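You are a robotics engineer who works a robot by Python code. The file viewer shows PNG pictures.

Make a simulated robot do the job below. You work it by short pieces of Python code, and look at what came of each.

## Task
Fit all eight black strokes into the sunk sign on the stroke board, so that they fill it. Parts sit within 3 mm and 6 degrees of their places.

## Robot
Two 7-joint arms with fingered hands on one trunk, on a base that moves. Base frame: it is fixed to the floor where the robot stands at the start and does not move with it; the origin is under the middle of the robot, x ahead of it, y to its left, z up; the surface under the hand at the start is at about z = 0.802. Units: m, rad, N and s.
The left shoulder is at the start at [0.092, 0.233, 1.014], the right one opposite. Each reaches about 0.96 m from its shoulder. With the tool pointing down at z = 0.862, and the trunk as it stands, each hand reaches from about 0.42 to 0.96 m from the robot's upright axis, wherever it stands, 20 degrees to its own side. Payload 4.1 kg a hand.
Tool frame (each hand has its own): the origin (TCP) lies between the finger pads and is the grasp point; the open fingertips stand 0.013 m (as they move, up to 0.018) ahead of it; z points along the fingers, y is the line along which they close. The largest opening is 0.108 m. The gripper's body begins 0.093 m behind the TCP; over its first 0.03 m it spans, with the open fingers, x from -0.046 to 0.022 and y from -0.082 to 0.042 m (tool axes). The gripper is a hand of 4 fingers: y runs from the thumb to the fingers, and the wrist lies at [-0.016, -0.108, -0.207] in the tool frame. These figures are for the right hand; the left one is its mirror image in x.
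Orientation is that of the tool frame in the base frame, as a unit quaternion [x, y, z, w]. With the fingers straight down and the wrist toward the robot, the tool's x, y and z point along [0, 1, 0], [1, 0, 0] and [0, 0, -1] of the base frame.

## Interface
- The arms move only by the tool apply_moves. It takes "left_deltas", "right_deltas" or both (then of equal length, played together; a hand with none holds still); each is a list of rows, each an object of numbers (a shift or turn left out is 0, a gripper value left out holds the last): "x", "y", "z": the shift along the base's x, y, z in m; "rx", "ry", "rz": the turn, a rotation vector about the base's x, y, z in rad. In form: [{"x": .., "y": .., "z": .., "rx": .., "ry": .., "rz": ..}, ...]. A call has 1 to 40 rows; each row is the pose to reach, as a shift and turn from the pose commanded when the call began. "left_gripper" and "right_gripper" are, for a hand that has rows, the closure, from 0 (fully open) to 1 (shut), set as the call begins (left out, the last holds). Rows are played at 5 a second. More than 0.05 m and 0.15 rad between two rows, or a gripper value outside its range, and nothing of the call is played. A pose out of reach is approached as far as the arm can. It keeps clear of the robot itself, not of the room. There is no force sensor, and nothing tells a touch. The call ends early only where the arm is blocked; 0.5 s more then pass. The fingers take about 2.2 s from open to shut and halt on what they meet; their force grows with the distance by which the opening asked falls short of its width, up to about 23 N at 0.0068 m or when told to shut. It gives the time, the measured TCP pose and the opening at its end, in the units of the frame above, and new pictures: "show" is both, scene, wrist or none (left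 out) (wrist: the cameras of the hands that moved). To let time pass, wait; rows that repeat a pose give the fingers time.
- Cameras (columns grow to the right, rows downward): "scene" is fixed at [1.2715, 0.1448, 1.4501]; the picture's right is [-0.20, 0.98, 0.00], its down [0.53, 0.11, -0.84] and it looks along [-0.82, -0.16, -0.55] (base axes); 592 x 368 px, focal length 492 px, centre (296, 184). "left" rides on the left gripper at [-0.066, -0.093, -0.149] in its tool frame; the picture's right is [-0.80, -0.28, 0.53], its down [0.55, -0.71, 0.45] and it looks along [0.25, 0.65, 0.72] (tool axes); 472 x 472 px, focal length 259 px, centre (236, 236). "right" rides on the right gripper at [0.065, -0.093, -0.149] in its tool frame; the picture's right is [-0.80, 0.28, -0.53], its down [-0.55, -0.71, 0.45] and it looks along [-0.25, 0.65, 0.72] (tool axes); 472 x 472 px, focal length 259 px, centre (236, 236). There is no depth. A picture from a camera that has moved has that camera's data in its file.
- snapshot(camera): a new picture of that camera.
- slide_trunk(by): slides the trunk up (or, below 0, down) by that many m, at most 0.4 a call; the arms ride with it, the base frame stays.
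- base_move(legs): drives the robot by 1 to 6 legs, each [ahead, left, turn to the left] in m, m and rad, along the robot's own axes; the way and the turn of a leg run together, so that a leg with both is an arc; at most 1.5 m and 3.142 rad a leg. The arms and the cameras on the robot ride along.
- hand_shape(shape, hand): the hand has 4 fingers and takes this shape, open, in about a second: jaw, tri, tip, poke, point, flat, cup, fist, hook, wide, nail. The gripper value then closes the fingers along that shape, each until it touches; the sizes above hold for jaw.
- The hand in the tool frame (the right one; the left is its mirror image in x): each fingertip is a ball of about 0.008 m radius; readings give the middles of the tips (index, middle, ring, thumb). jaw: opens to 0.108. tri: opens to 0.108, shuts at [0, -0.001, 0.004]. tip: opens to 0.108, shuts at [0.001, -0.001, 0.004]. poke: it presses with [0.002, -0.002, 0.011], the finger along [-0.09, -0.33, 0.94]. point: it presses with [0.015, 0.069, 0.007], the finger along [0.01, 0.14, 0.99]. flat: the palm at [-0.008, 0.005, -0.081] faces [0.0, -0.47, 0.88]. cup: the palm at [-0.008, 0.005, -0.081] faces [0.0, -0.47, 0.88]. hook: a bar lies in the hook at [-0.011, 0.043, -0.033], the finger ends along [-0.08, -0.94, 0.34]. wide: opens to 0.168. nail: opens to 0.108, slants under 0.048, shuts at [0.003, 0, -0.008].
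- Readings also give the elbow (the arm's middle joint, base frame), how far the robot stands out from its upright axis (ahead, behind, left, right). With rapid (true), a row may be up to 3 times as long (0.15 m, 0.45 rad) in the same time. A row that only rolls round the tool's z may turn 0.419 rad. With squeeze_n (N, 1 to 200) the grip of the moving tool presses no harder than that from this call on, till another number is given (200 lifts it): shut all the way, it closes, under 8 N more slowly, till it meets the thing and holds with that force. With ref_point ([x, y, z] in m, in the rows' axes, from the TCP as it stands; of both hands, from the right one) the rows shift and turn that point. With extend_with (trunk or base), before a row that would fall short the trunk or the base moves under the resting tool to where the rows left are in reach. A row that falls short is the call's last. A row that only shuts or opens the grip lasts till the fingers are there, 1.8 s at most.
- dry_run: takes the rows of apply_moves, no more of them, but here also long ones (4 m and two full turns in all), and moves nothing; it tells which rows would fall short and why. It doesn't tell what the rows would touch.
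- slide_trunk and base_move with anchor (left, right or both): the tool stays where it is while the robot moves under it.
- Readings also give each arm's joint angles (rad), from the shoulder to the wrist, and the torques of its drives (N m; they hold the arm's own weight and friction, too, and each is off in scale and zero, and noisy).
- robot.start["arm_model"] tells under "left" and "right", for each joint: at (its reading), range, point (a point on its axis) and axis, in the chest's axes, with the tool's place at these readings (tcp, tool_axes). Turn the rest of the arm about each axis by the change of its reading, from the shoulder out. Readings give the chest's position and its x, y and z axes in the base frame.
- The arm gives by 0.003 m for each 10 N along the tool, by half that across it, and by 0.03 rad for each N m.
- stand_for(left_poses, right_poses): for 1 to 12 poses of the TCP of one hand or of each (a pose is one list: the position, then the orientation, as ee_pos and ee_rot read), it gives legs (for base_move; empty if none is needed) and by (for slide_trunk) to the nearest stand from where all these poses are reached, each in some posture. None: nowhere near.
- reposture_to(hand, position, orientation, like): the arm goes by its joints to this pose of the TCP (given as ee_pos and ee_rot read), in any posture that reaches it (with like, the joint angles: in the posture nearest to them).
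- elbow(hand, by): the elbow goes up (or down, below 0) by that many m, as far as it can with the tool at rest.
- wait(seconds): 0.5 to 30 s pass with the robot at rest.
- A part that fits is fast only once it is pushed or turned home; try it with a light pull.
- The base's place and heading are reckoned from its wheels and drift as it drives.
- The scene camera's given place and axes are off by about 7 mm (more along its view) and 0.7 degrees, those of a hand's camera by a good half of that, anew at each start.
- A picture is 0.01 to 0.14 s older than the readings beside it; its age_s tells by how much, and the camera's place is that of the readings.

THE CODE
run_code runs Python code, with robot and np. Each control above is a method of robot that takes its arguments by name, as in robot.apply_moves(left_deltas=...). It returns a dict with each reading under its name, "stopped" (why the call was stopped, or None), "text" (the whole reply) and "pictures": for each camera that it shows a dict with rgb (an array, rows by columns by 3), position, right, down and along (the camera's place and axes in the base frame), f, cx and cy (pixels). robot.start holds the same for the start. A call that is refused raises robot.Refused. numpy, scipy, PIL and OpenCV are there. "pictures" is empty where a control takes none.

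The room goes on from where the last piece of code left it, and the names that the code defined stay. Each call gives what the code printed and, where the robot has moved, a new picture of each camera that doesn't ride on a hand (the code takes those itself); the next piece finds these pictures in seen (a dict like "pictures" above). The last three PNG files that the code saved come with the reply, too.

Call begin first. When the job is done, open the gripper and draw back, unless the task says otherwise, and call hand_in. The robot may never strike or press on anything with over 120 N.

Request:
begin()

```text
The code runs in /workdir/runs/start0.
time_s: 0.0
left_ee_pos: [0.5791, 0.1621, 1.0923]
left_ee_rot: [0.707, 0.707, -0.001, -0.001]
left_gripper_width: 0.1076
left_shape: jaw
left_fingertips: [[-0.0086, 0.0616, 0.0044], [0.0097, 0.062, 0.0032], [0.0279, 0.0624, -0.0004], [0.0072, -0.0612, 0.0017]]
left_joint angles: [1.581, 1.033, -0.702, 2.089, 1.421, -1.906, 1.304]
left_joint torques: [17.55, 4.7, 7.82, -2.73, -1.78, 0.39, -0.34]
left_elbow: [0.3881, 0.4548, 1.1091]
right_ee_pos: [0.4537, -0.306, 1.0788]
right_ee_rot: [0.707, 0.707, -0.001, 0.0]
right_gripper_width: 0.1076
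right_shape: jaw
right_fingertips: [[0.0087, 0.0602, 0.0041], [-0.0101, 0.0623, 0.0036], [-0.0287, 0.0622, -0.0006], [-0.0072, -0.061, 0.0019]]
right_joint angles: [1.264, 1.47, -0.284, 1.995, -1.541, 1.878, -2.321]
right_joint torques: [13.1, 8.07, 6.75, -4.23, 0.13, -0.47, 0.21]
right_elbow: [0.2494, -0.5738, 1.0936]
trunk travel left (down, up): [-0.5, 0.44]
robot x, y, heading: [0.0, 0.0003, 0.005]
stands out: [0.661, 0.289, 0.533, 0.654]
chest position: [0.0039, -0.0009, 0.9934]
chest axes: [[1.0, 0.0, -0.0036], [0.0, 1.0, 0.0007], [0.0036, -0.0007, 1.0]]
at 0 s; pictures: scene
```

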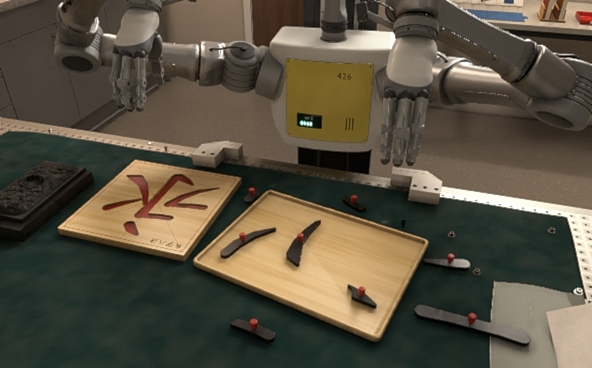

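```python
from PIL import Image
import cv2, json
print(robot.start.keys())
print(robot.start['arm_model'])
r=robot.snapshot(camera='scene')
print(r.keys()); p=r['pictures']['scene']; print({k:v for k,v in p.items() if k!='rgb'})
Image.fromarray(p['rgb']).resize((592*3,368*3),Image.LANCZOS).save('scene.png')
for c in ['left','right']:
    r=robot.snapshot(camera=c); p=r['pictures'][c]; print({k:v for k,v in p.items() if k!='rgb'})
    Image.fromarray(p['rgb']).resize((944,944),Image.LANCZOS).save(c+'.png')
```

```text
dict_keys(['stopped', 'text', 'time_s', 'left_ee_pos', 'left_ee_rot', 'left_gripper_width', 'left_shape', 'left_fingertips', 'left_joint angles', 'left_joint torques', 'left_elbow', 'right_ee_pos', 'right_ee_rot', 'right_gripper_width', 'right_shape', 'right_fingertips', 'right_joint angles', 'right_joint torques', 'right_elbow', 'trunk travel left (down, up)', 'robot x, y, heading', 'stands out', 'chest position', 'chest axes', 'pictures', 'arm_model'])
{'left': {'at': [1.58057, 1.03254, -0.7011, 2.08986, 1.42087, -1.9066, 1.30411], 'range': [[-1.15192, 2.96706], [-0.40143, 2.56563], [-2.56563, 2.56563], [0.03491, 2.51327], [-2.86234, 2.86234], [-2.00713, 2.00713], [-3.00197, 3.00197]], 'point': [[0.0664, 0.1664, 0.0004], [0.0881, 0.2335, 0.0214], [0.1734, 0.3066, 0.0452], [0.3857, 0.4557, 0.1194], [0.4124, 0.3663, 0.178], [0.4619, 0.1791, 0.309], [0.4953, 0.1791, 0.2653]], 'axis': [[0.0011, -0.9555, -0.2948], [-0.0133, -0.2948, 0.9555], [-0.7427, -0.6369, -0.2069], [0.5202, -0.3542, -0.7771], [0.0022, 0.9105, -0.4134], [-0.7667, -0.2639, -0.5852], [-0.6069, 0.0005, 0.7948]], 'slides': [False, False, False, False, False, False, False], 'tcp': [0.5714, 0.1628, 0.1027], 'tool_axes': [[0.0, 1.0, -0.0007], [1.0, 0.0, 0.0063], [0.0063, -0.0007, -1.0]]}, 'right':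 {'at': [1.26344, 1.46904, -0.28519, 1.99421, -1.5413, 1.87728, -2.32199], 'range': [[-1.15192, 2.96706], [-0.40143, 2.56563], [-2.56563, 2.56563], [0.03491, 2.51327], [-2.86234, 2.86234], [-2.00713, 2.00713], [-3.00197, 3.00197]], 'point': [[0.0664, -0.165, 0.0007], [0.0871, -0.2341, 0.0153], [0.1298, -0.3391, 0.0338], [0.2464, -0.5729, 0.1011], [0.2994, -0.521, 0.1827], [0.3365, -0.32, 0.2961], [0.3699, -0.32, 0.2524]], 'axis': [[-0.0011, -0.9551, 0.2962], [-0.2992, -0.2823, -0.9115], [0.3721, -0.9141, 0.161], [-0.759, -0.1999, 0.6197], [0.3342, 0.6972, 0.6342], [-0.5809, 0.6822, -0.444], [0.6068, -0.0006, -0.7949]], 'slides': [False, False, False, False, False, False, False], 'tcp': [0.446, -0.304, 0.0899], 'tool_axes': [[0.0, 1.0, -0.0007], [1.0, 0.0, 0.0063], [0.0063, -0.0007, -1.0]]}}
dict_keys(['stopped', 'text', 'taken', 'pictures'])
{'position': array([1.2715, 0.1448, 1.4501]), 'right': array([-0.1964,  0.9805,  0.    ]), 'down': array([ 0.5349,  0.1072, -0.8381]), 'along': array([-0.8217, -0.1646, -0.5455]), 'f': 491.9, 'cx': 296.0, 'cy': 184.0, 'age_s': 0.075}
{'position': array([0.4852, 0.0968, 1.2426]), 'right': array([-0.2838, -0.7978, -0.532 ]), 'down': array([-0.7068,  0.5489, -0.4462]), 'along': array([ 0.648 ,  0.2494, -0.7197]), 'f': 258.9, 'cx': 236.0, 'cy': 236.0, 'age_s': 0.043}
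{'position': array([ 0.3611, -0.2403,  1.2278]), 'right': array([ 0.2835, -0.7977,  0.5323]), 'down': array([-0.7066, -0.549 , -0.4464]), 'along': array([ 0.6483, -0.2497, -0.7192]), 'f': 258.9, 'cx': 236.0, 'cy': 236.0, 'age_s': 0.024}
at 0 s; pictures: scene.png, left.png, right.png
```

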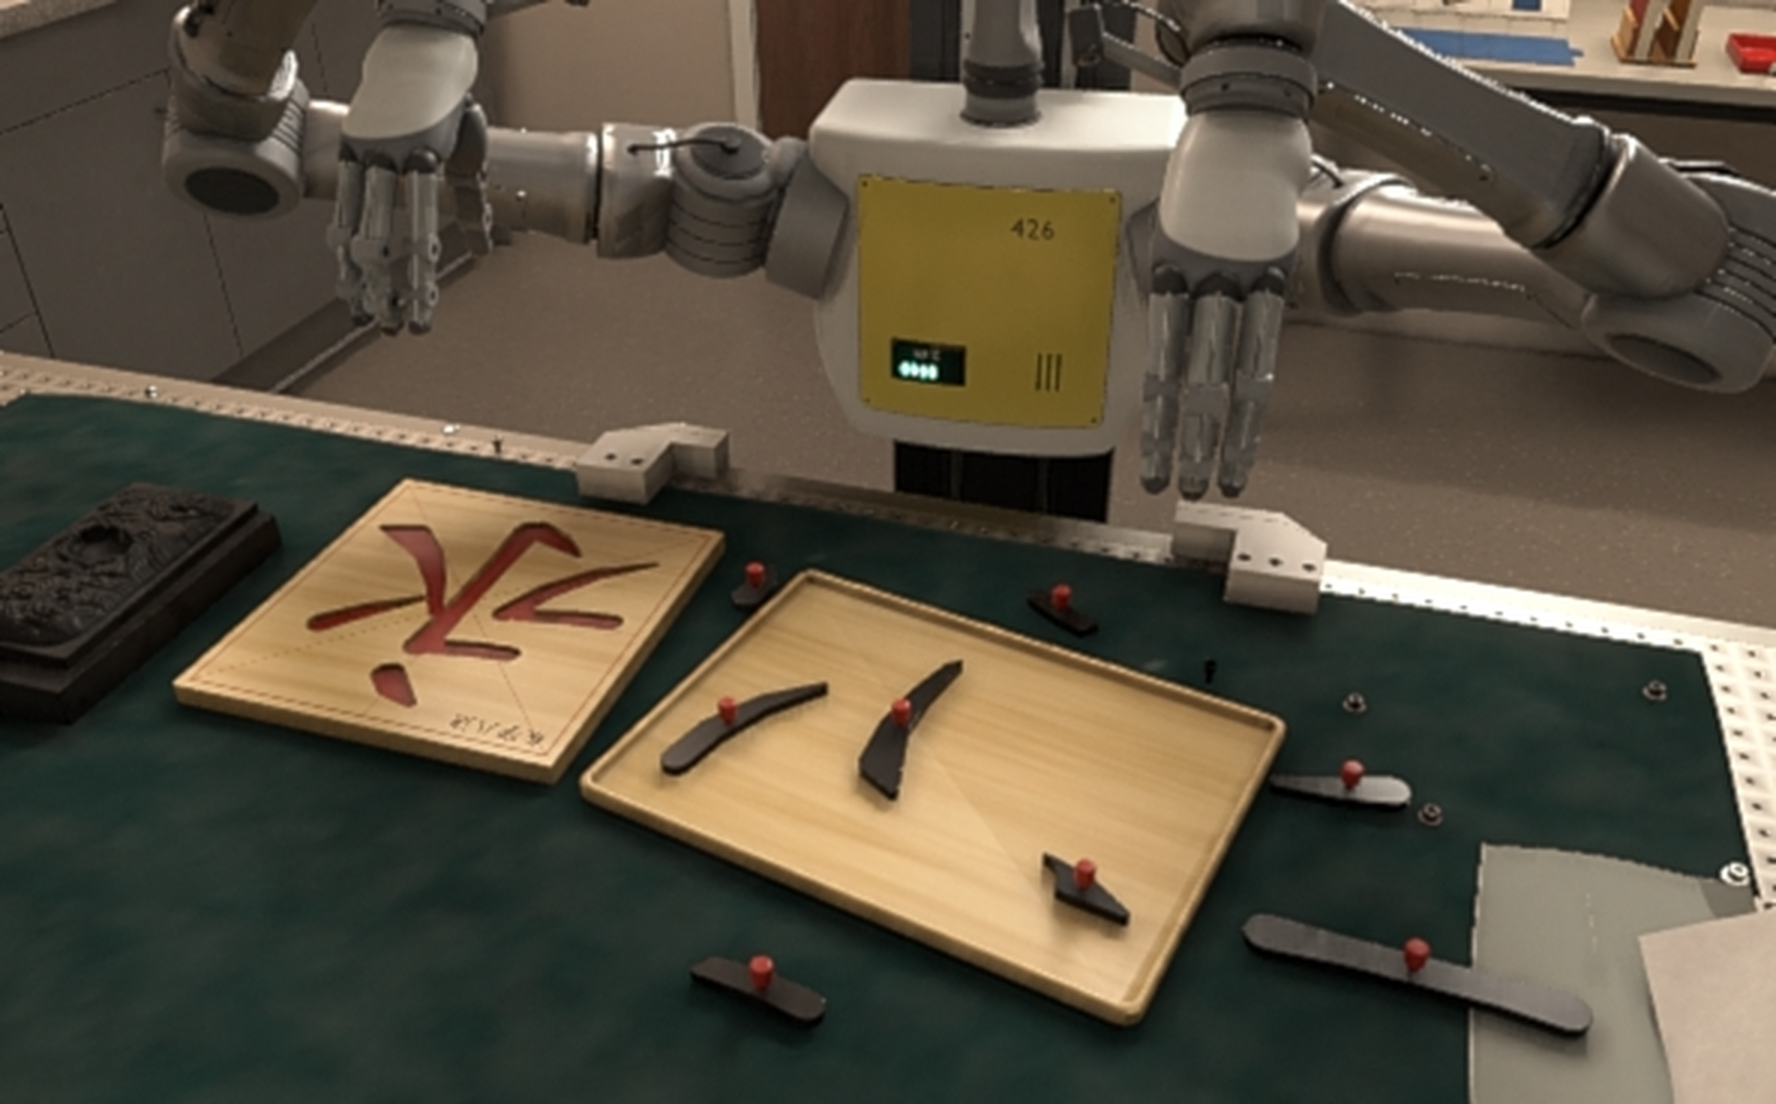

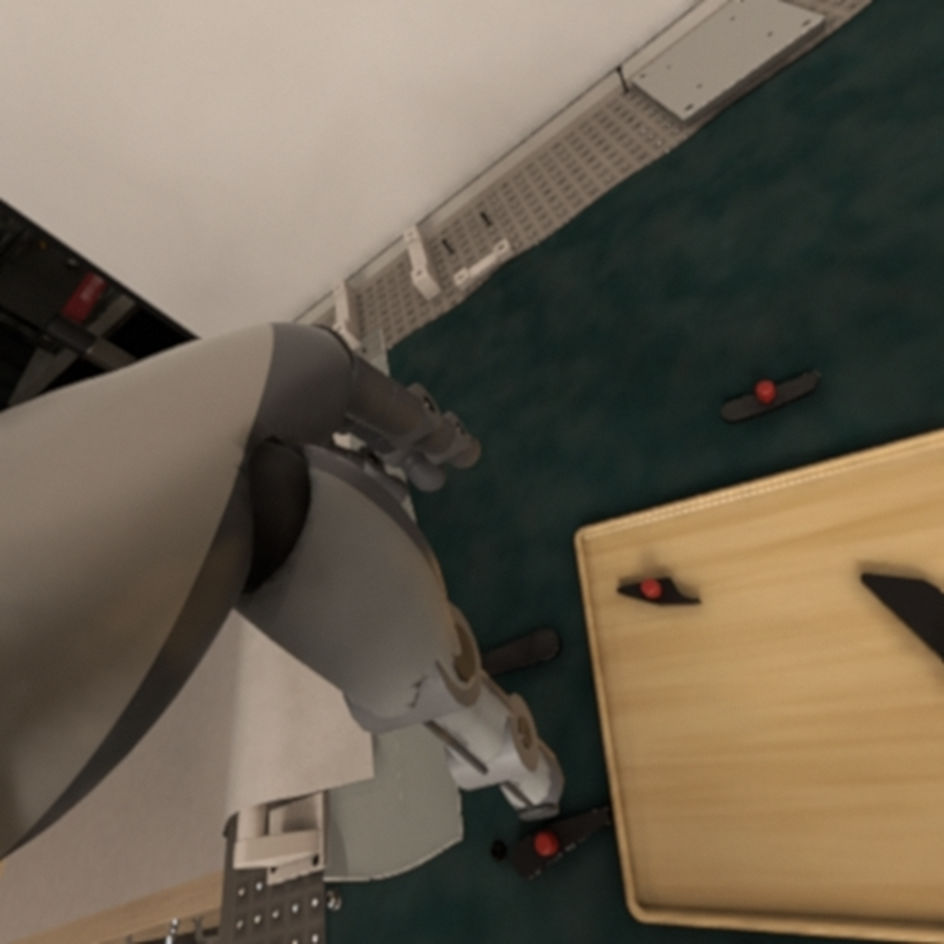

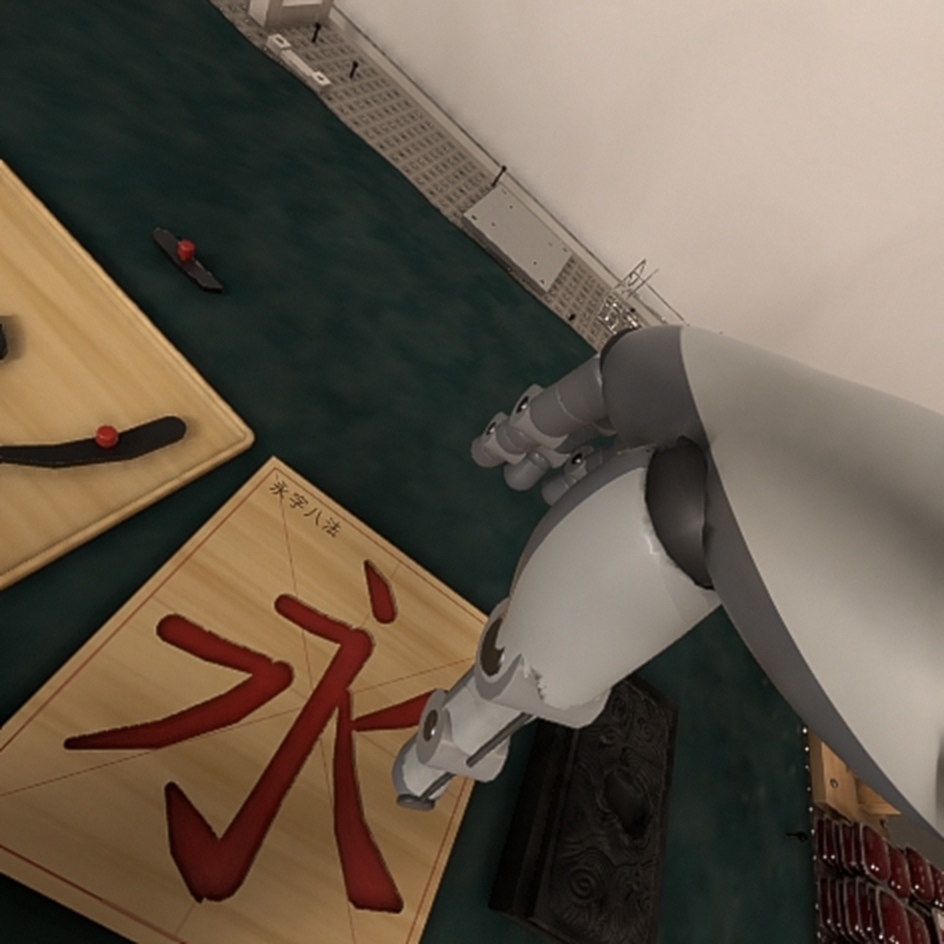

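```python
from scipy.spatial.transform import Rotation as R
import pickle
def proj(p,X):
    X=np.asarray(X,float); d=X-np.array(p['position'])
    z=d@np.array(p['along']); return np.stack([p['cx']+p['f']*(d@np.array(p['right']))/z, p['cy']+p['f']*(d@np.array(p['down']))/z],-1)
def ray(p,uv):
    uv=np.asarray(uv,float)
    return np.array(p['along'])+((uv[...,0:1]-p['cx'])/p['f'])*np.array(p['right'])+((uv[...,1:2]-p['cy'])/p['f'])*np.array(p['down'])
def backp(p,uv,z):
    d=ray(p,uv); o=np.array(p['position']); t=(z-o[2])/d[...,2:3]; return o+t*d
def ortho(p,x0,x1,y0,y1,z,res=0.001,img=None):
    # up = +x, left = +y
    xs=np.arange(x1,x0,-res)-res/2; ys=np.arange(y1,y0,-res)-res/2
    Xg,Yg=np.meshgrid(xs,ys,indexing='ij')
    P=np.stack([Xg,Yg,np.full_like(Xg,z)],-1)
    uv=proj(p,P)-0.5
    dep=(P-np.array(p['position']))@np.array(p['along'])
    uv[dep<=0]=-10
    return cv2.remap(p['rgb'] if img is None else img,uv[...,0].astype(np.float32),uv[...,1].astype(np.float32),cv2.INTER_CUBIC)
def grid(im,x0,x1,y0,y1,res,step=0.05):
    im=im.copy()
    for x in np.arange(np.ceil(x0/step)*step,x1,step):
        r_=int(round((x1-x)/res)); cv2.line(im,(0,r_),(im.shape[1],r_),(0,160,255),1); cv2.putText(im,'%.3f'%x if step<0.01 else '%.2f'%x,(2,r_-2),0,0.45,(255,255,255),1)
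    for y in np.arange(np.ceil(y0/step)*step,y1,step):
        c=int(round((y1-y)/res)); cv2.line(im,(c,0),(c,im.shape[0]),(0,160,255),1); cv2.putText(im,'%.2f'%y,(c+2,12),0,0.45,(255,255,255),1)
    return im
def save(im,n): Image.fromarray(im).save(n)
P0={c:robot.snapshot(camera=c)['pictures'][c] for c in ['scene','left','right']}
for c in P0:
    save(grid(ortho(P0[c],0.25,0.9,-0.55,0.55,0.808,0.0008),0.25,0.9,-0.55,0.55,0.0008),'o_'+c+'.png')
```

```text
at 0 s; pictures: o_scene.png, o_left.png, o_right.png
```

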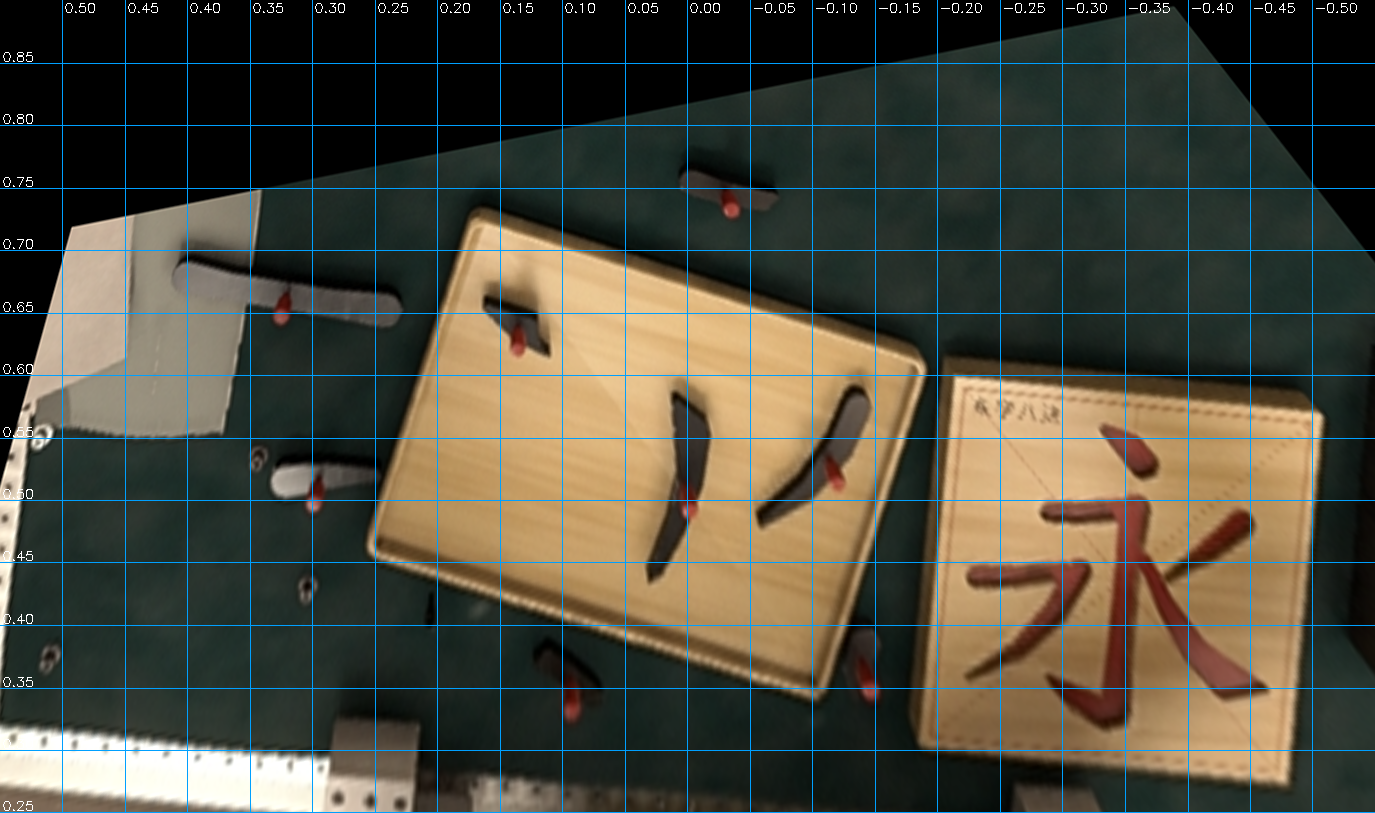

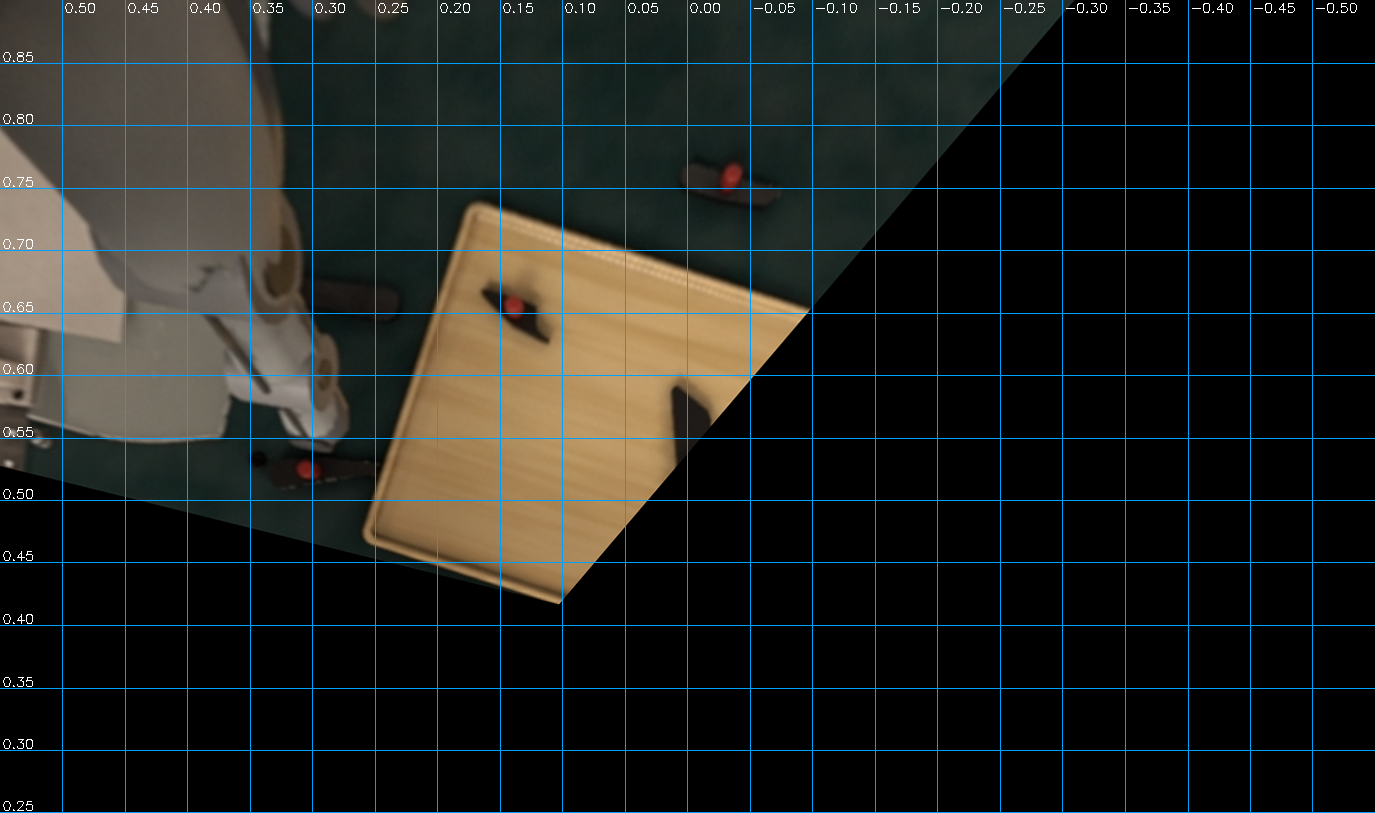

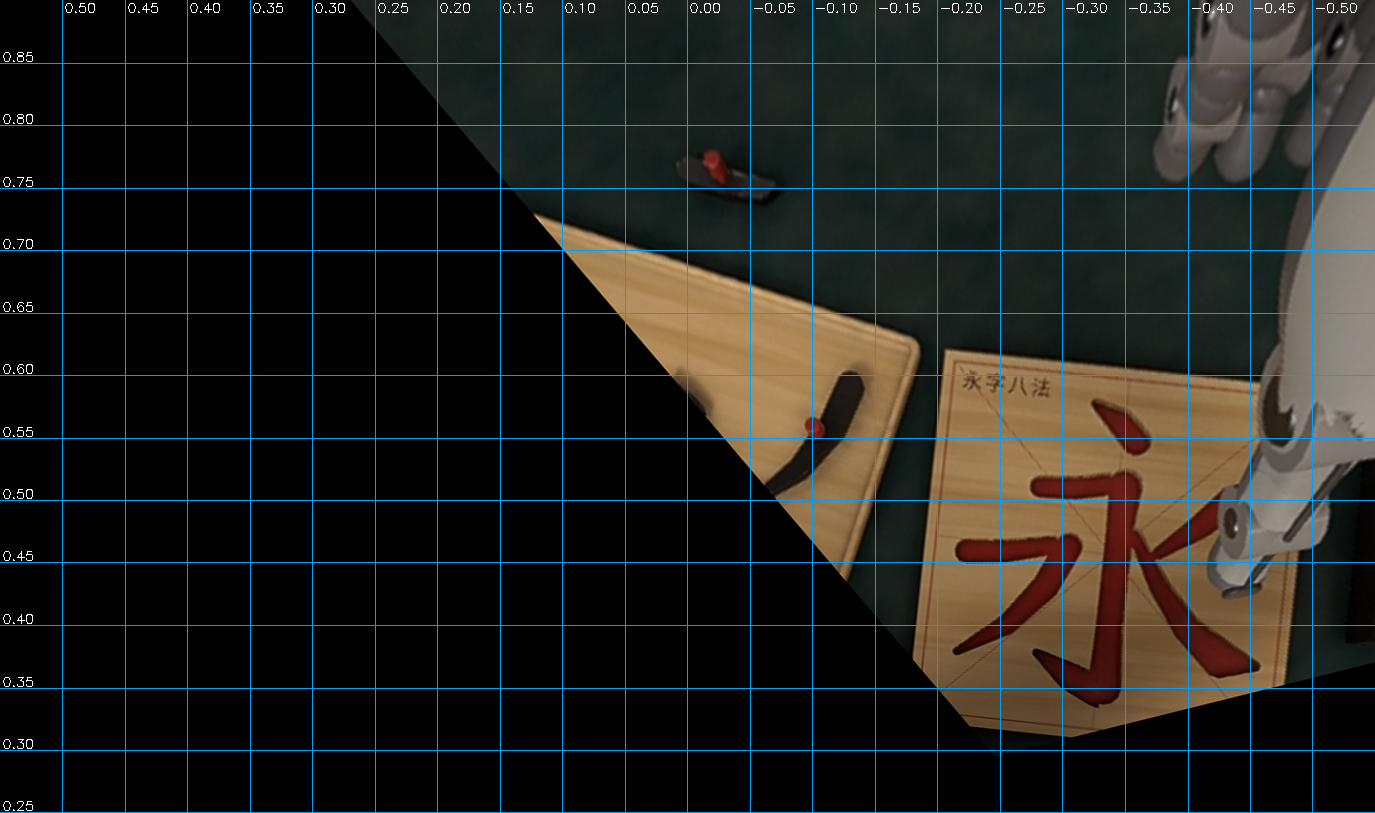

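```python
import time
from scipy.optimize import least_squares
AM=robot.start['arm_model']
R0=np.array([[0,1,0],[1,0,0],[0,0,-1.]]).T
def Ryaw(deg): return R.from_euler('z',deg,degrees=True).as_matrix()@R0
def fk(hand,q,chest=np.array([0.0039,-0.0009,0.9934]),CA=np.eye(3),full=False):
    m=AM[hand]; Rm=np.eye(3); t=np.zeros(3); pts=[];axs=[]
    for i in range(7):
        a=np.array(m['axis'][i]); a=a/np.linalg.norm(a); p=np.array(m['point'][i])
        pts.append(chest+CA@(Rm@p+t)); axs.append(CA@Rm@a)
        th=q[i]-m['at'][i]; K=np.array([[0,-a[2],a[1]],[a[2],0,-a[0]],[-a[1],a[0],0]])
        Ri=np.eye(3)+np.sin(th)*K+(1-np.cos(th))*K@K
        t=t+Rm@(p-Ri@p); Rm=Rm@Ri
    pos=chest+CA@(Rm@np.array(m['tcp'])+t); Rt=CA@Rm@np.array(m['tool_axes']).T
    if full: return pos,Rt,np.array(pts),np.array(axs)
    return pos,Rt
def ik(hand,pos,Rt,q0,chest=np.array([0.0039,-0.0009,0.9934]),margin=0.05):
    rg=np.array(AM[hand]['range']); lo=rg[:,0]+margin; hi=rg[:,1]-margin
    q=np.clip(np.array(q0,float),lo,hi)
    for it in range(80):
        p,Rr,pts,axs=fk(hand,q,chest,full=True)
        e=np.r_[pos-p,0.3*R.from_matrix(Rt@Rr.T).as_rotvec()]
        if np.linalg.norm(e)<2e-4: break
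        J=np.r_[np.cross(axs,p-pts).T,0.3*axs.T]
        act=np.ones(7)
        for k in range(3):
            Ja=J*act; dq=Ja.T@np.linalg.solve(Ja@Ja.T+1e-4*np.eye(6),e)
            bad=((q<=lo+1e-9)&(dq<0))|((q>=hi-1e-9)&(dq>0))
            if not bad.any(): break
            act[bad]=0
        dq*=min(1,0.3/(np.abs(dq).max()+1e-12)); q=np.clip(q+dq,lo,hi)
    return q,np.linalg.norm(e)
q0=np.array(robot.start['right_joint angles'])
print(fk('right',q0))
spots={'dot':(0.37,-0.14),'le':(0.36,0.09),'lue':(0.54,-0.11),'na':(0.51,0),'hook':(0.645,0.137),'zhuo':(0.52,0.3),'nu':(0.665,0.32),'ce':(0.75,-0.03),'B1':(0.55,-0.35),'B2':(0.35,-0.31),'B3':(0.39,-0.40),'B4':(0.45,-0.26)}
for bx,by,dz in [(0,0,0),(-0.1,0,0),(0,0,0.15),(-0.1,0,0.15)]:
    print('base',bx,by,dz)
    ch=np.array([0.0039+bx,-0.0009+by,0.9934+dz])
    for n,s in spots.items():
        pos=np.array([s[0],s[1],0.83])
        ok=[]
        qs,e=ik('right',pos,Ryaw(30),q0,ch)
        for sg in (1,-1):
            q=qs.copy()
            for yaw in range(30,30+sg*210,sg*15):
                q,e=ik('right',pos,Ryaw(yaw),q,ch)
                if e<1e-3: ok.append(yaw)
        print(' ',n,sorted(set(ok)))
```

```text
(array([ 0.44945189, -0.3050491 ,  1.08378993]), array([[ 9.45733563e-04,  9.99990121e-01,  7.65151581e-03],
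       [ 9.99999427e-01, -9.43543184e-04, -8.68609771e-04],
       [-8.61381213e-04,  7.65233295e-03, -9.99990440e-01]]))
base 0 0 0
  dot [-165, -150, -135, -120, -105, -90, -75, -60, -45, 60]
  le [-165, -150, -135, -120, -105, -90, -75, -60, -45, -30, -15, 0, 15, 30, 45, 60, 75, 90, 120, 135, 150, 165, 180, 195, 210]
  lue [-165, -150, -135, -120, -105, -90, -75, -60, -45, -30, -15, 0, 15, 30, 45, 90, 105]
  na [-165, -150, -135, -120, -105, -90, -75, -60, -45, -30, -15, 0, 15, 30, 45, 60, 105, 120, 135, 150, 165]
  hook [-75, -60, -45, -30, -15, 0, 15, 30, 45, 105, 120, 135]
  zhuo [-45, -30, -15, 0, 15, 30, 45, 60, 120, 135]
  nu [0, 15, 30, 45]
  ce [-90, -75, -60, -45, -30, -15, 0, 15, 30, 90, 105]
  B1 [-165, -150, -135, -120, -105, -90, -75, -60, -45, -30, -15, 0, 15]
  B2 [-165, -150, -135, -120, -105, -90, -75, 30, 150, 165, 180, 195, 210]
  B3 [-165, -150, -135, -120, -105, -90, -75, -60, -45, -30, -15, 0, 15]
  B4 [-165, -150, -135, -120, -105, -90, -75, -60, -45, -30, -15, 0, 15, 30]
base -0.1 0 0
  dot [-165, -150, -135, -120, -105, -90, -75, -60, -45, -30, -15, 0, 15, 30, 45]
  le [-165, -150, -135, -120, -105, -90, -75, -60, -45, -30, -15, 0, 15, 30, 45, 60, 75, 105, 120, 135, 150, 165, 180, 195]
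  lue [-165, -150, -135, -120, -105, -90, -75, -60, -45, -30, -15, 0, 15, 30, 90, 105]
  na [-165, -150, -135, -120, -105, -90, -75, -60, -45, -30, -15, 0, 15, 30, 45, 90, 105, 120, 135]
  hook [-45, -30, -15, 0, 15, 30]
  zhuo [-15, 0, 15, 30, 45]
  nu []
  ce [-30, -15, 0, 15]
  B1 [-165, -150, -135, -120, -105, -90, -75, -60, -45, -30, -15, 0, 15]
  B2 [-165, -150, -135, -120, -105, -90, -75, -60, -45, -30, -15, 0, 15, 30]
  B3 [-165, -150, -135, -120, -105, -90, -75, -60, -45, -30, -15, 0, 15]
  B4 [-165, -150, -135, -120, -105, -90, -75, -60, -45, -30, -15, 0, 15, 30]
base 0 0 0.15
  dot [-165, -150, -135, -120, -105, -90, -75, -60, -45, -30, 45, 60, 75, 90, 105, 120]
  le [-165, -150, -135, -120, -105, -90, -75, -60, -45, -30, -15, 0, 15, 30, 45, 60, 75, 90, 105, 120, 135, 150, 165, 180, 195]
  lue [-165, -150, -135, -120, -105, -90, -75, -60, -45, -30, -15, 0, 15, 30, 45, 75, 90, 105, 120]
  na [-165, -150, -135, -120, -105, -90, -75, -60, -45, -30, -15, 0, 15, 30, 45, 60, 90, 105, 120, 135, 150]
  hook [-75, -60, -45, -30, -15, 0, 15, 30, 45, 90, 105, 120]
  zhuo [-30, -15, 0, 15, 30, 45, 60, 120]
  nu [15, 30]
  ce [-75, -60, -45, -30, -15, 0, 15, 30, 75, 90]
  B1 [-165, -150, -135, -120, -105, -90, -75, -60, -45, -30, -15, 0, 15]
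  B2 [-165, -150, -135, -120, -105, -90, -75, 30, 45]
  B3 [30, 45, 60, 75]
  B4 [-165, -150, -135, -120, -105, -90, -75, -60, -45, -30, -15, 0, 15, 30, 45]
base -0.1 0 0.15
  dot [-165, -150, -135, -120, -105, -90, -75, -60, -45, -30, -15, 0, 15, 30, 45, 60, 75, 90, 105]
  le [-165, -150, -135, -120, -105, -90, -75, -60, -45, -30, -15, 0, 15, 30, 45, 60, 75, 90, 105, 120, 135, 150, 165, 180]
  lue [-165, -150, -135, -120, -105, -90, -75, -60, -45, -30, -15, 0, 15, 30, 45, 75, 90, 105]
  na [-165, -150, -135, -120, -105, -90, -75, -60, -45, -30, -15, 0, 15, 30, 45, 90, 105, 120, 135]
  hook [-30, -15, 0, 15, 30]
  zhuo [-15, 0, 15, 30, 45]
  nu []
  ce [-30, -15, 0, 15]
  B1 [-165, -150, -135, -120, -105, -90, -75, -60, -45, -30, -15, 0, 15]
  B2 [-165, -150, -135, -120, -105, -90, -75, -60, -45, -30, -15, 0, 15, 30]
  B3 [-165, -150, -135, -120, -105, -90, -75, -60, -45, -30, -15, 0, 15]
  B4 [-165, -150, -135, -120, -105, -90, -75, -60, -45, -30, -15, 0, 15, 30, 45, 60]
at 0 s; pictures: none, as the robot has not moved
```

```python
S={'last':robot.start}
def upd(r):
    if 'right_ee_pos' in r: S['last']=r
    if r.get('stopped'): print('STOPPED:',r['stopped'])
    return r
def pose(hand='right'):
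    r=S['last']; return np.array(r[hand+'_ee_pos']),R.from_quat(r[hand+'_ee_rot']).as_matrix()
def yaw_of(Rm):
    M=Rm@R0.T; return np.degrees(np.arctan2(M[1,0]-M[0,1],M[0,0]+M[1,1]))
def tilt_of(Rm): return np.degrees(np.arccos(np.clip(-Rm[2,2],-1,1)))
def mkrows(dp,rv,step=0.03,rstep=0.1,ease=True,minn=1):
    n=max(minn,int(np.ceil(np.linalg.norm(dp)/step)),int(np.ceil(np.linalg.norm(rv)/rstep)))
    if ease and n>=3:
        w=np.ones(n+2); w[0]=w[-1]=0.35; w[1]=w[-2]=0.7 ; s=np.cumsum(w)/w.sum()
    else: s=np.arange(1,n+1)/n
    return [dict(x=float(dp[0]*a),y=float(dp[1]*a),z=float(dp[2]*a),rx=float(rv[0]*a),ry=float(rv[1]*a),rz=float(rv[2]*a)) for a in s]
def delta(dp,rv=(0,0,0),hand='right',step=0.03,rstep=0.1,grip=None,hold=0,**kw):
    rows=mkrows(np.array(dp,float),np.array(rv,float),step,rstep)
    rows+= [rows[-1]]*hold
    assert len(rows)<=40,len(rows)
    a={hand+'_deltas':rows}
    if grip is not None: a[hand+'_gripper']=grip
    a.update(kw)
    return upd(robot.apply_moves(**a))
def goto(pos,Rm,hand='right',**kw):
    p,Rc=pose(hand)
    r=delta(np.array(pos)-p,R.from_matrix(Rm@Rc.T).as_rotvec(),hand,**kw)
    return r
def dry(pos,Rm,hand='right'):
    p,Rc=pose(hand)
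    rows=mkrows(np.array(pos)-p,R.from_matrix(Rm@Rc.T).as_rotvec(),0.04,0.13)
    return robot.dry_run(**{hand+'_deltas':rows})
def st(hand='right'):
    r=S['last']; p,Rm=pose(hand)
    print('t',r['time_s'],hand,np.round(p,4),'yaw %.2f tilt %.2f'%(yaw_of(Rm),tilt_of(Rm)),'w',r[hand+'_gripper_width'],'q',r[hand+'_joint angles'],'elb',r[hand+'_elbow'],'chest',r['chest position'])
PICS=[]
def snap(cam='right',tag=''):
    r=robot.snapshot(camera=cam); p=dict(r['pictures'][cam]); p['cam']=cam; p['tag']=tag
    if cam!='scene':
        p['tp'],p['tR']=pose(cam); p['q']=S['last'][cam+'_joint angles']; p['tips']=S['last'][cam+'_fingertips']
    PICS.append(p); p['i']=len(PICS)-1; return p
def show(p,n,s=2):
    Image.fromarray(p['rgb']).resize((p['rgb'].shape[1]*s,p['rgb'].shape[0]*s),Image.LANCZOS).save(n)
print(dry([0.45,-0.40,0.98],Ryaw(0))['text'])
print(dry([0.45,-0.40,0.98],Ryaw(-90))['text'])
print(robot.start['text'][:600])
print(repr(robot.start['right_ee_rot']),repr(P0['right']['position']),repr(P0['right']['right']))
```

```text
every row is in reach
right fingertips at the last pose, as now bent (base frame): [[0.51, -0.39, 0.977], [0.511, -0.409, 0.977], [0.511, -0.427, 0.981], [0.388, -0.406, 0.979]]
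every row is in reach
right fingertips at the last pose, as now bent (base frame): [[0.458, -0.46, 0.977], [0.439, -0.461, 0.977], [0.421, -0.461, 0.981], [0.442, -0.338, 0.979]]
time_s: 0.0
left_ee_pos: [0.5791, 0.1621, 1.0923]
left_ee_rot: [0.707, 0.707, -0.001, -0.001]
left_gripper_width: 0.1076
left_shape: jaw
left_fingertips: [[-0.0086, 0.0616, 0.0044], [0.0097, 0.062, 0.0032], [0.0279, 0.0624, -0.0004], [0.0072, -0.0612, 0.0017]]
left_joint angles: [1.581, 1.033, -0.702, 2.089, 1.421, -1.906, 1.304]
left_joint torques: [17.55, 4.7, 7.82, -2.73, -1.78, 0.39, -0.34]
left_elbow: [0.3881, 0.4548, 1.1091]
right_ee_pos: [0.4537, -0.306, 1.0788]
right_ee_rot: [0.707, 0.707, -0.001, 0.0]
right_gripper_width: 0.1076
right_shape: jaw
right_fingertips: [[0.0087, 0.0602, 0.0
[0.707, 0.707, -0.001, 0.0] array([ 0.3611, -0.2403,  1.2278]) array([ 0.2835, -0.7977,  0.5323])
at 0 s; pictures: scene
```

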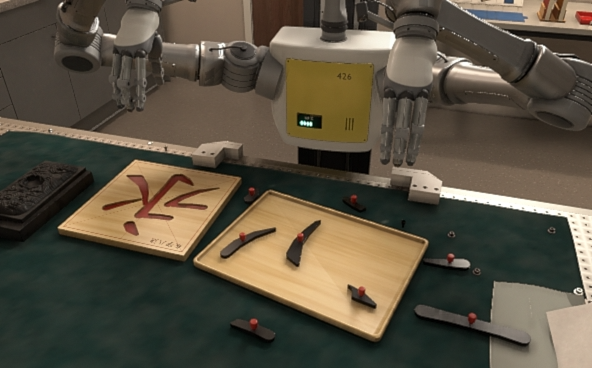

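```python
r=upd(robot.hand_shape(shape='tri',hand='right')); print(r['right_fingertips'])
def Rz2(deg): a=np.radians(deg); return np.array([[np.cos(a),-np.sin(a)],[np.sin(a),np.cos(a)]])
def look(c,yaw,z,off=(0.02,0.08),tag='',hand='right',**kw):
    xy=np.array(c)-Rz2(yaw)@np.array(off)
    r=goto([xy[0],xy[1],z],Ryaw(yaw),hand,**kw); st(hand)
    return snap(hand,tag)
a=look((0.45,-0.34),0,1.02,grip=0.85,tag='board'); print(S['last']['right_fingertips'])
b=look((0.45,-0.34),-45,1.0,tag='board')
c=look((0.45,-0.34),-90,1.0,tag='board')
show(a,'a.png');show(b,'b.png');show(c,'c.png')
```

```text
[[0.0094, 0.0612, 0.0047], [-0.0101, 0.0623, 0.0036], [-0.0271, -0.006, -0.0572], [-0.0072, -0.061, 0.0019]]
t 3.5 right [ 0.4289 -0.4192  1.0205] yaw 0.00 tilt 0.11 w 0.014 q [0.326, 1.574, 0.492, 1.979, -1.546, 1.735, -2.648] elb [0.1339, -0.6195, 1.0221] chest [0.0021, -0.0011, 0.9925]
[[0.0095, 0.0149, 0.0052], [-0.0086, 0.015, 0.0038], [-0.0264, -0.0082, -0.0598], [-0.0002, -0.017, 0.0028]]
t 6.6 right [ 0.3797 -0.3833  1.0012] yaw -44.97 tilt 0.23 w 0.0142 q [0.288, 2.03, 0.326, 2.234, -1.482, 1.712, -1.635] elb [0.0823, -0.5769, 1.1766] chest [0.002, -0.0009, 0.9925]
t 8.9 right [ 0.3696 -0.3188  0.9987] yaw -90.23 tilt 0.26 w 0.0142 q [-0.243, 2.503, 0.635, 2.107, -1.129, 1.761, -0.789] elb [0.1463, -0.4535, 1.3001] chest [0.002, -0.0008, 0.9925]
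at 9 s; pictures: scene, a.png, b.png, c.png
```

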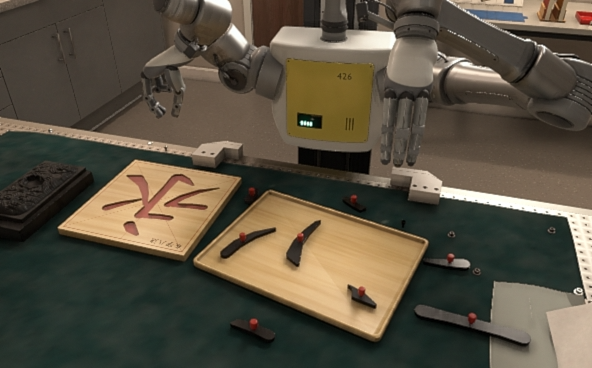

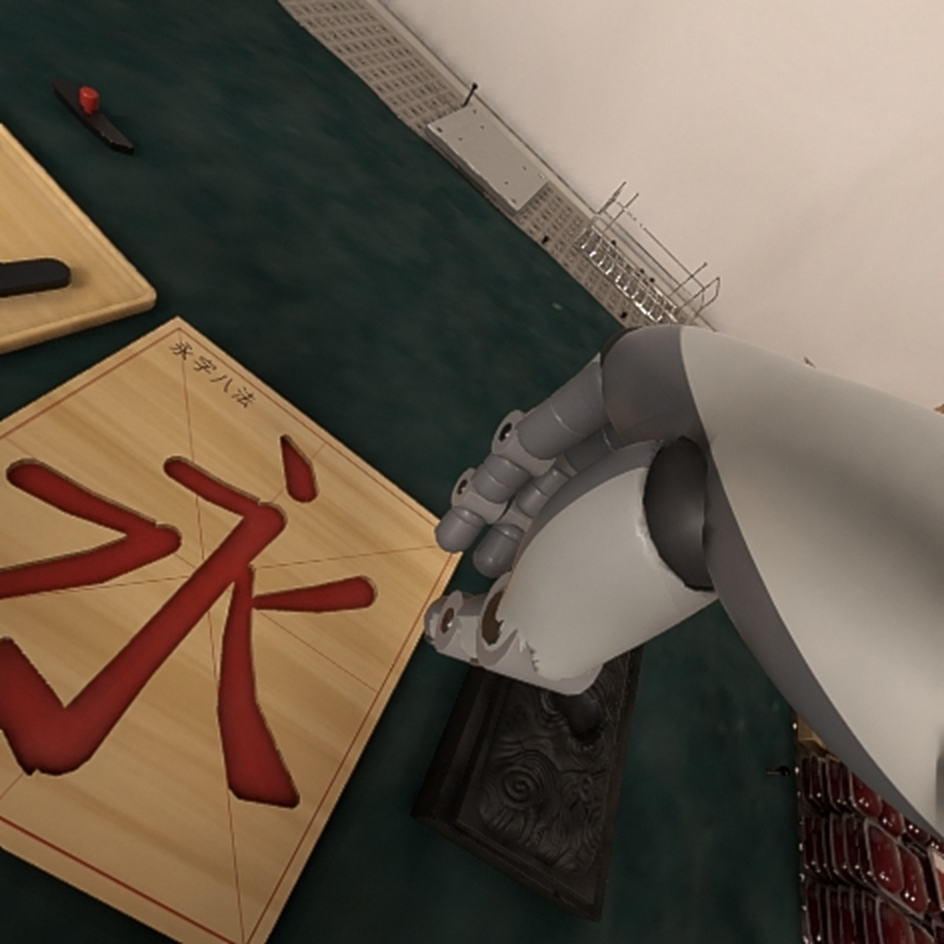

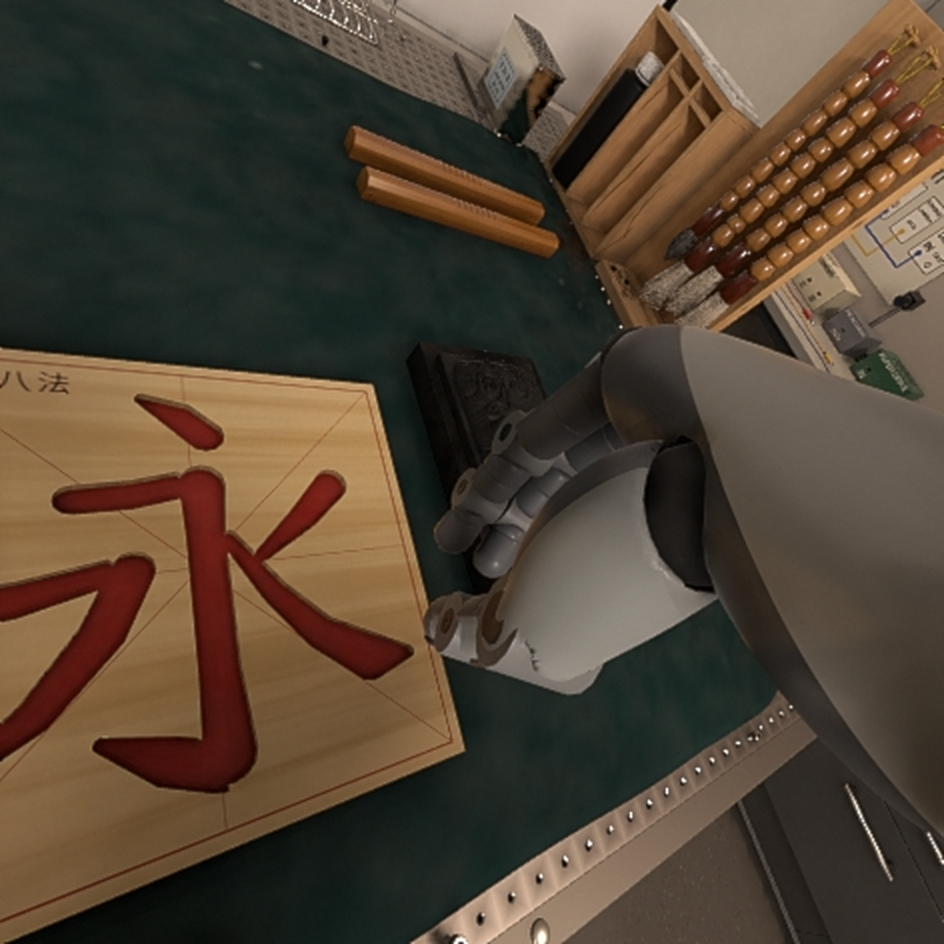

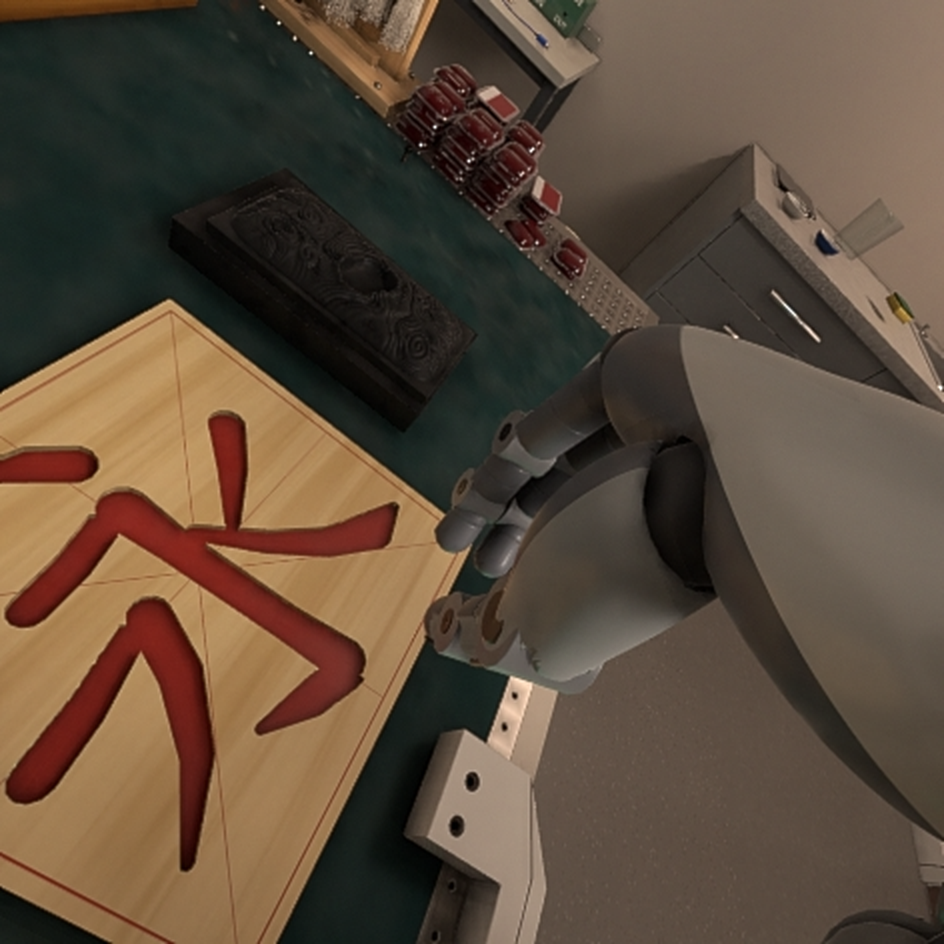

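```python
ims=[]
ims.append(look((0.45,-0.34),-90,0.93,off=(0.05,0.07),tag='board'))
ims.append(look((0.45,-0.34),-125,0.95,off=(0.0,0.06),tag='board'))
ims.append(look((0.45,-0.34),-65,0.92,off=(0.0,0.07),tag='board'))
ims.append(look((0.45,-0.34),-20,0.92,off=(-0.03,0.06),tag='board'))
ims.append(look((0.45,-0.34),10,0.95,off=(-0.05,0.04),tag='board'))
ims.append(look((0.45,-0.34),-30,1.06,off=(-0.04,0.05),tag='board'))
def sheet(ps,n,cols=3):
    ims=[p['rgb'] if isinstance(p,dict) else p for p in ps]
    while len(ims)%cols: ims.append(np.zeros_like(ims[0]))
    save(np.vstack([np.hstack(ims[i:i+cols]) for i in range(0,len(ims),cols)]),n)
sheet(ims,'a.png')
```

```text
t 10.4 right [ 0.3805 -0.2889  0.9314] yaw -90.11 tilt 0.11 w 0.0142 q [-0.552, 2.56, 0.836, 2.162, -1.194, 1.667, -0.567] elb [0.216, -0.4433, 1.2853] chest [0.0021, -0.0007, 0.9924]
t 12.5 right [ 0.4004 -0.3057  0.9489] yaw -124.66 tilt 0.11 w 0.0142 q [-0.702, 2.562, 0.859, 1.906, -0.998, 1.855, -0.216] elb [0.2409, -0.4509, 1.2576] chest [0.0021, -0.0009, 0.9926]
t 15.3 right [ 0.387  -0.3699  0.921 ] yaw -64.93 tilt 0.23 w 0.0142 q [-0.593, 2.157, 0.932, 2.274, -1.573, 1.714, -1.086] elb [0.1476, -0.5533, 1.1997] chest [0.0021, -0.0011, 0.994]
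t 17.8 right [ 0.4564 -0.4081  0.9188] yaw -20.20 tilt 0.36 w 0.0142 q [-0.572, 1.89, 0.866, 2.121, -1.7, 1.279, -2.105] elb [0.0921, -0.5981, 1.1258] chest [0.0019, -0.0014, 0.994]
t 20.0 right [ 0.5083 -0.3709  0.9502] yaw 10.23 tilt 0.65 w 0.0142 q [-0.667, 2.014, 0.866, 1.894, -1.332, 0.974, -2.8] elb [0.123, -0.5822, 1.157] chest [0.003, -0.0012, 0.9918]
t 22.5 right [ 0.4582 -0.4013  1.0606] yaw -29.84 tilt 0.41 w 0.0142 q [-0.372, 2.044, 0.965, 1.887, -1.515, 1.59, -2.093] elb [0.1116, -0.5737, 1.1803] chest [0.0029, -0.001, 0.9918]
at 22 s; pictures: scene, a.png
```

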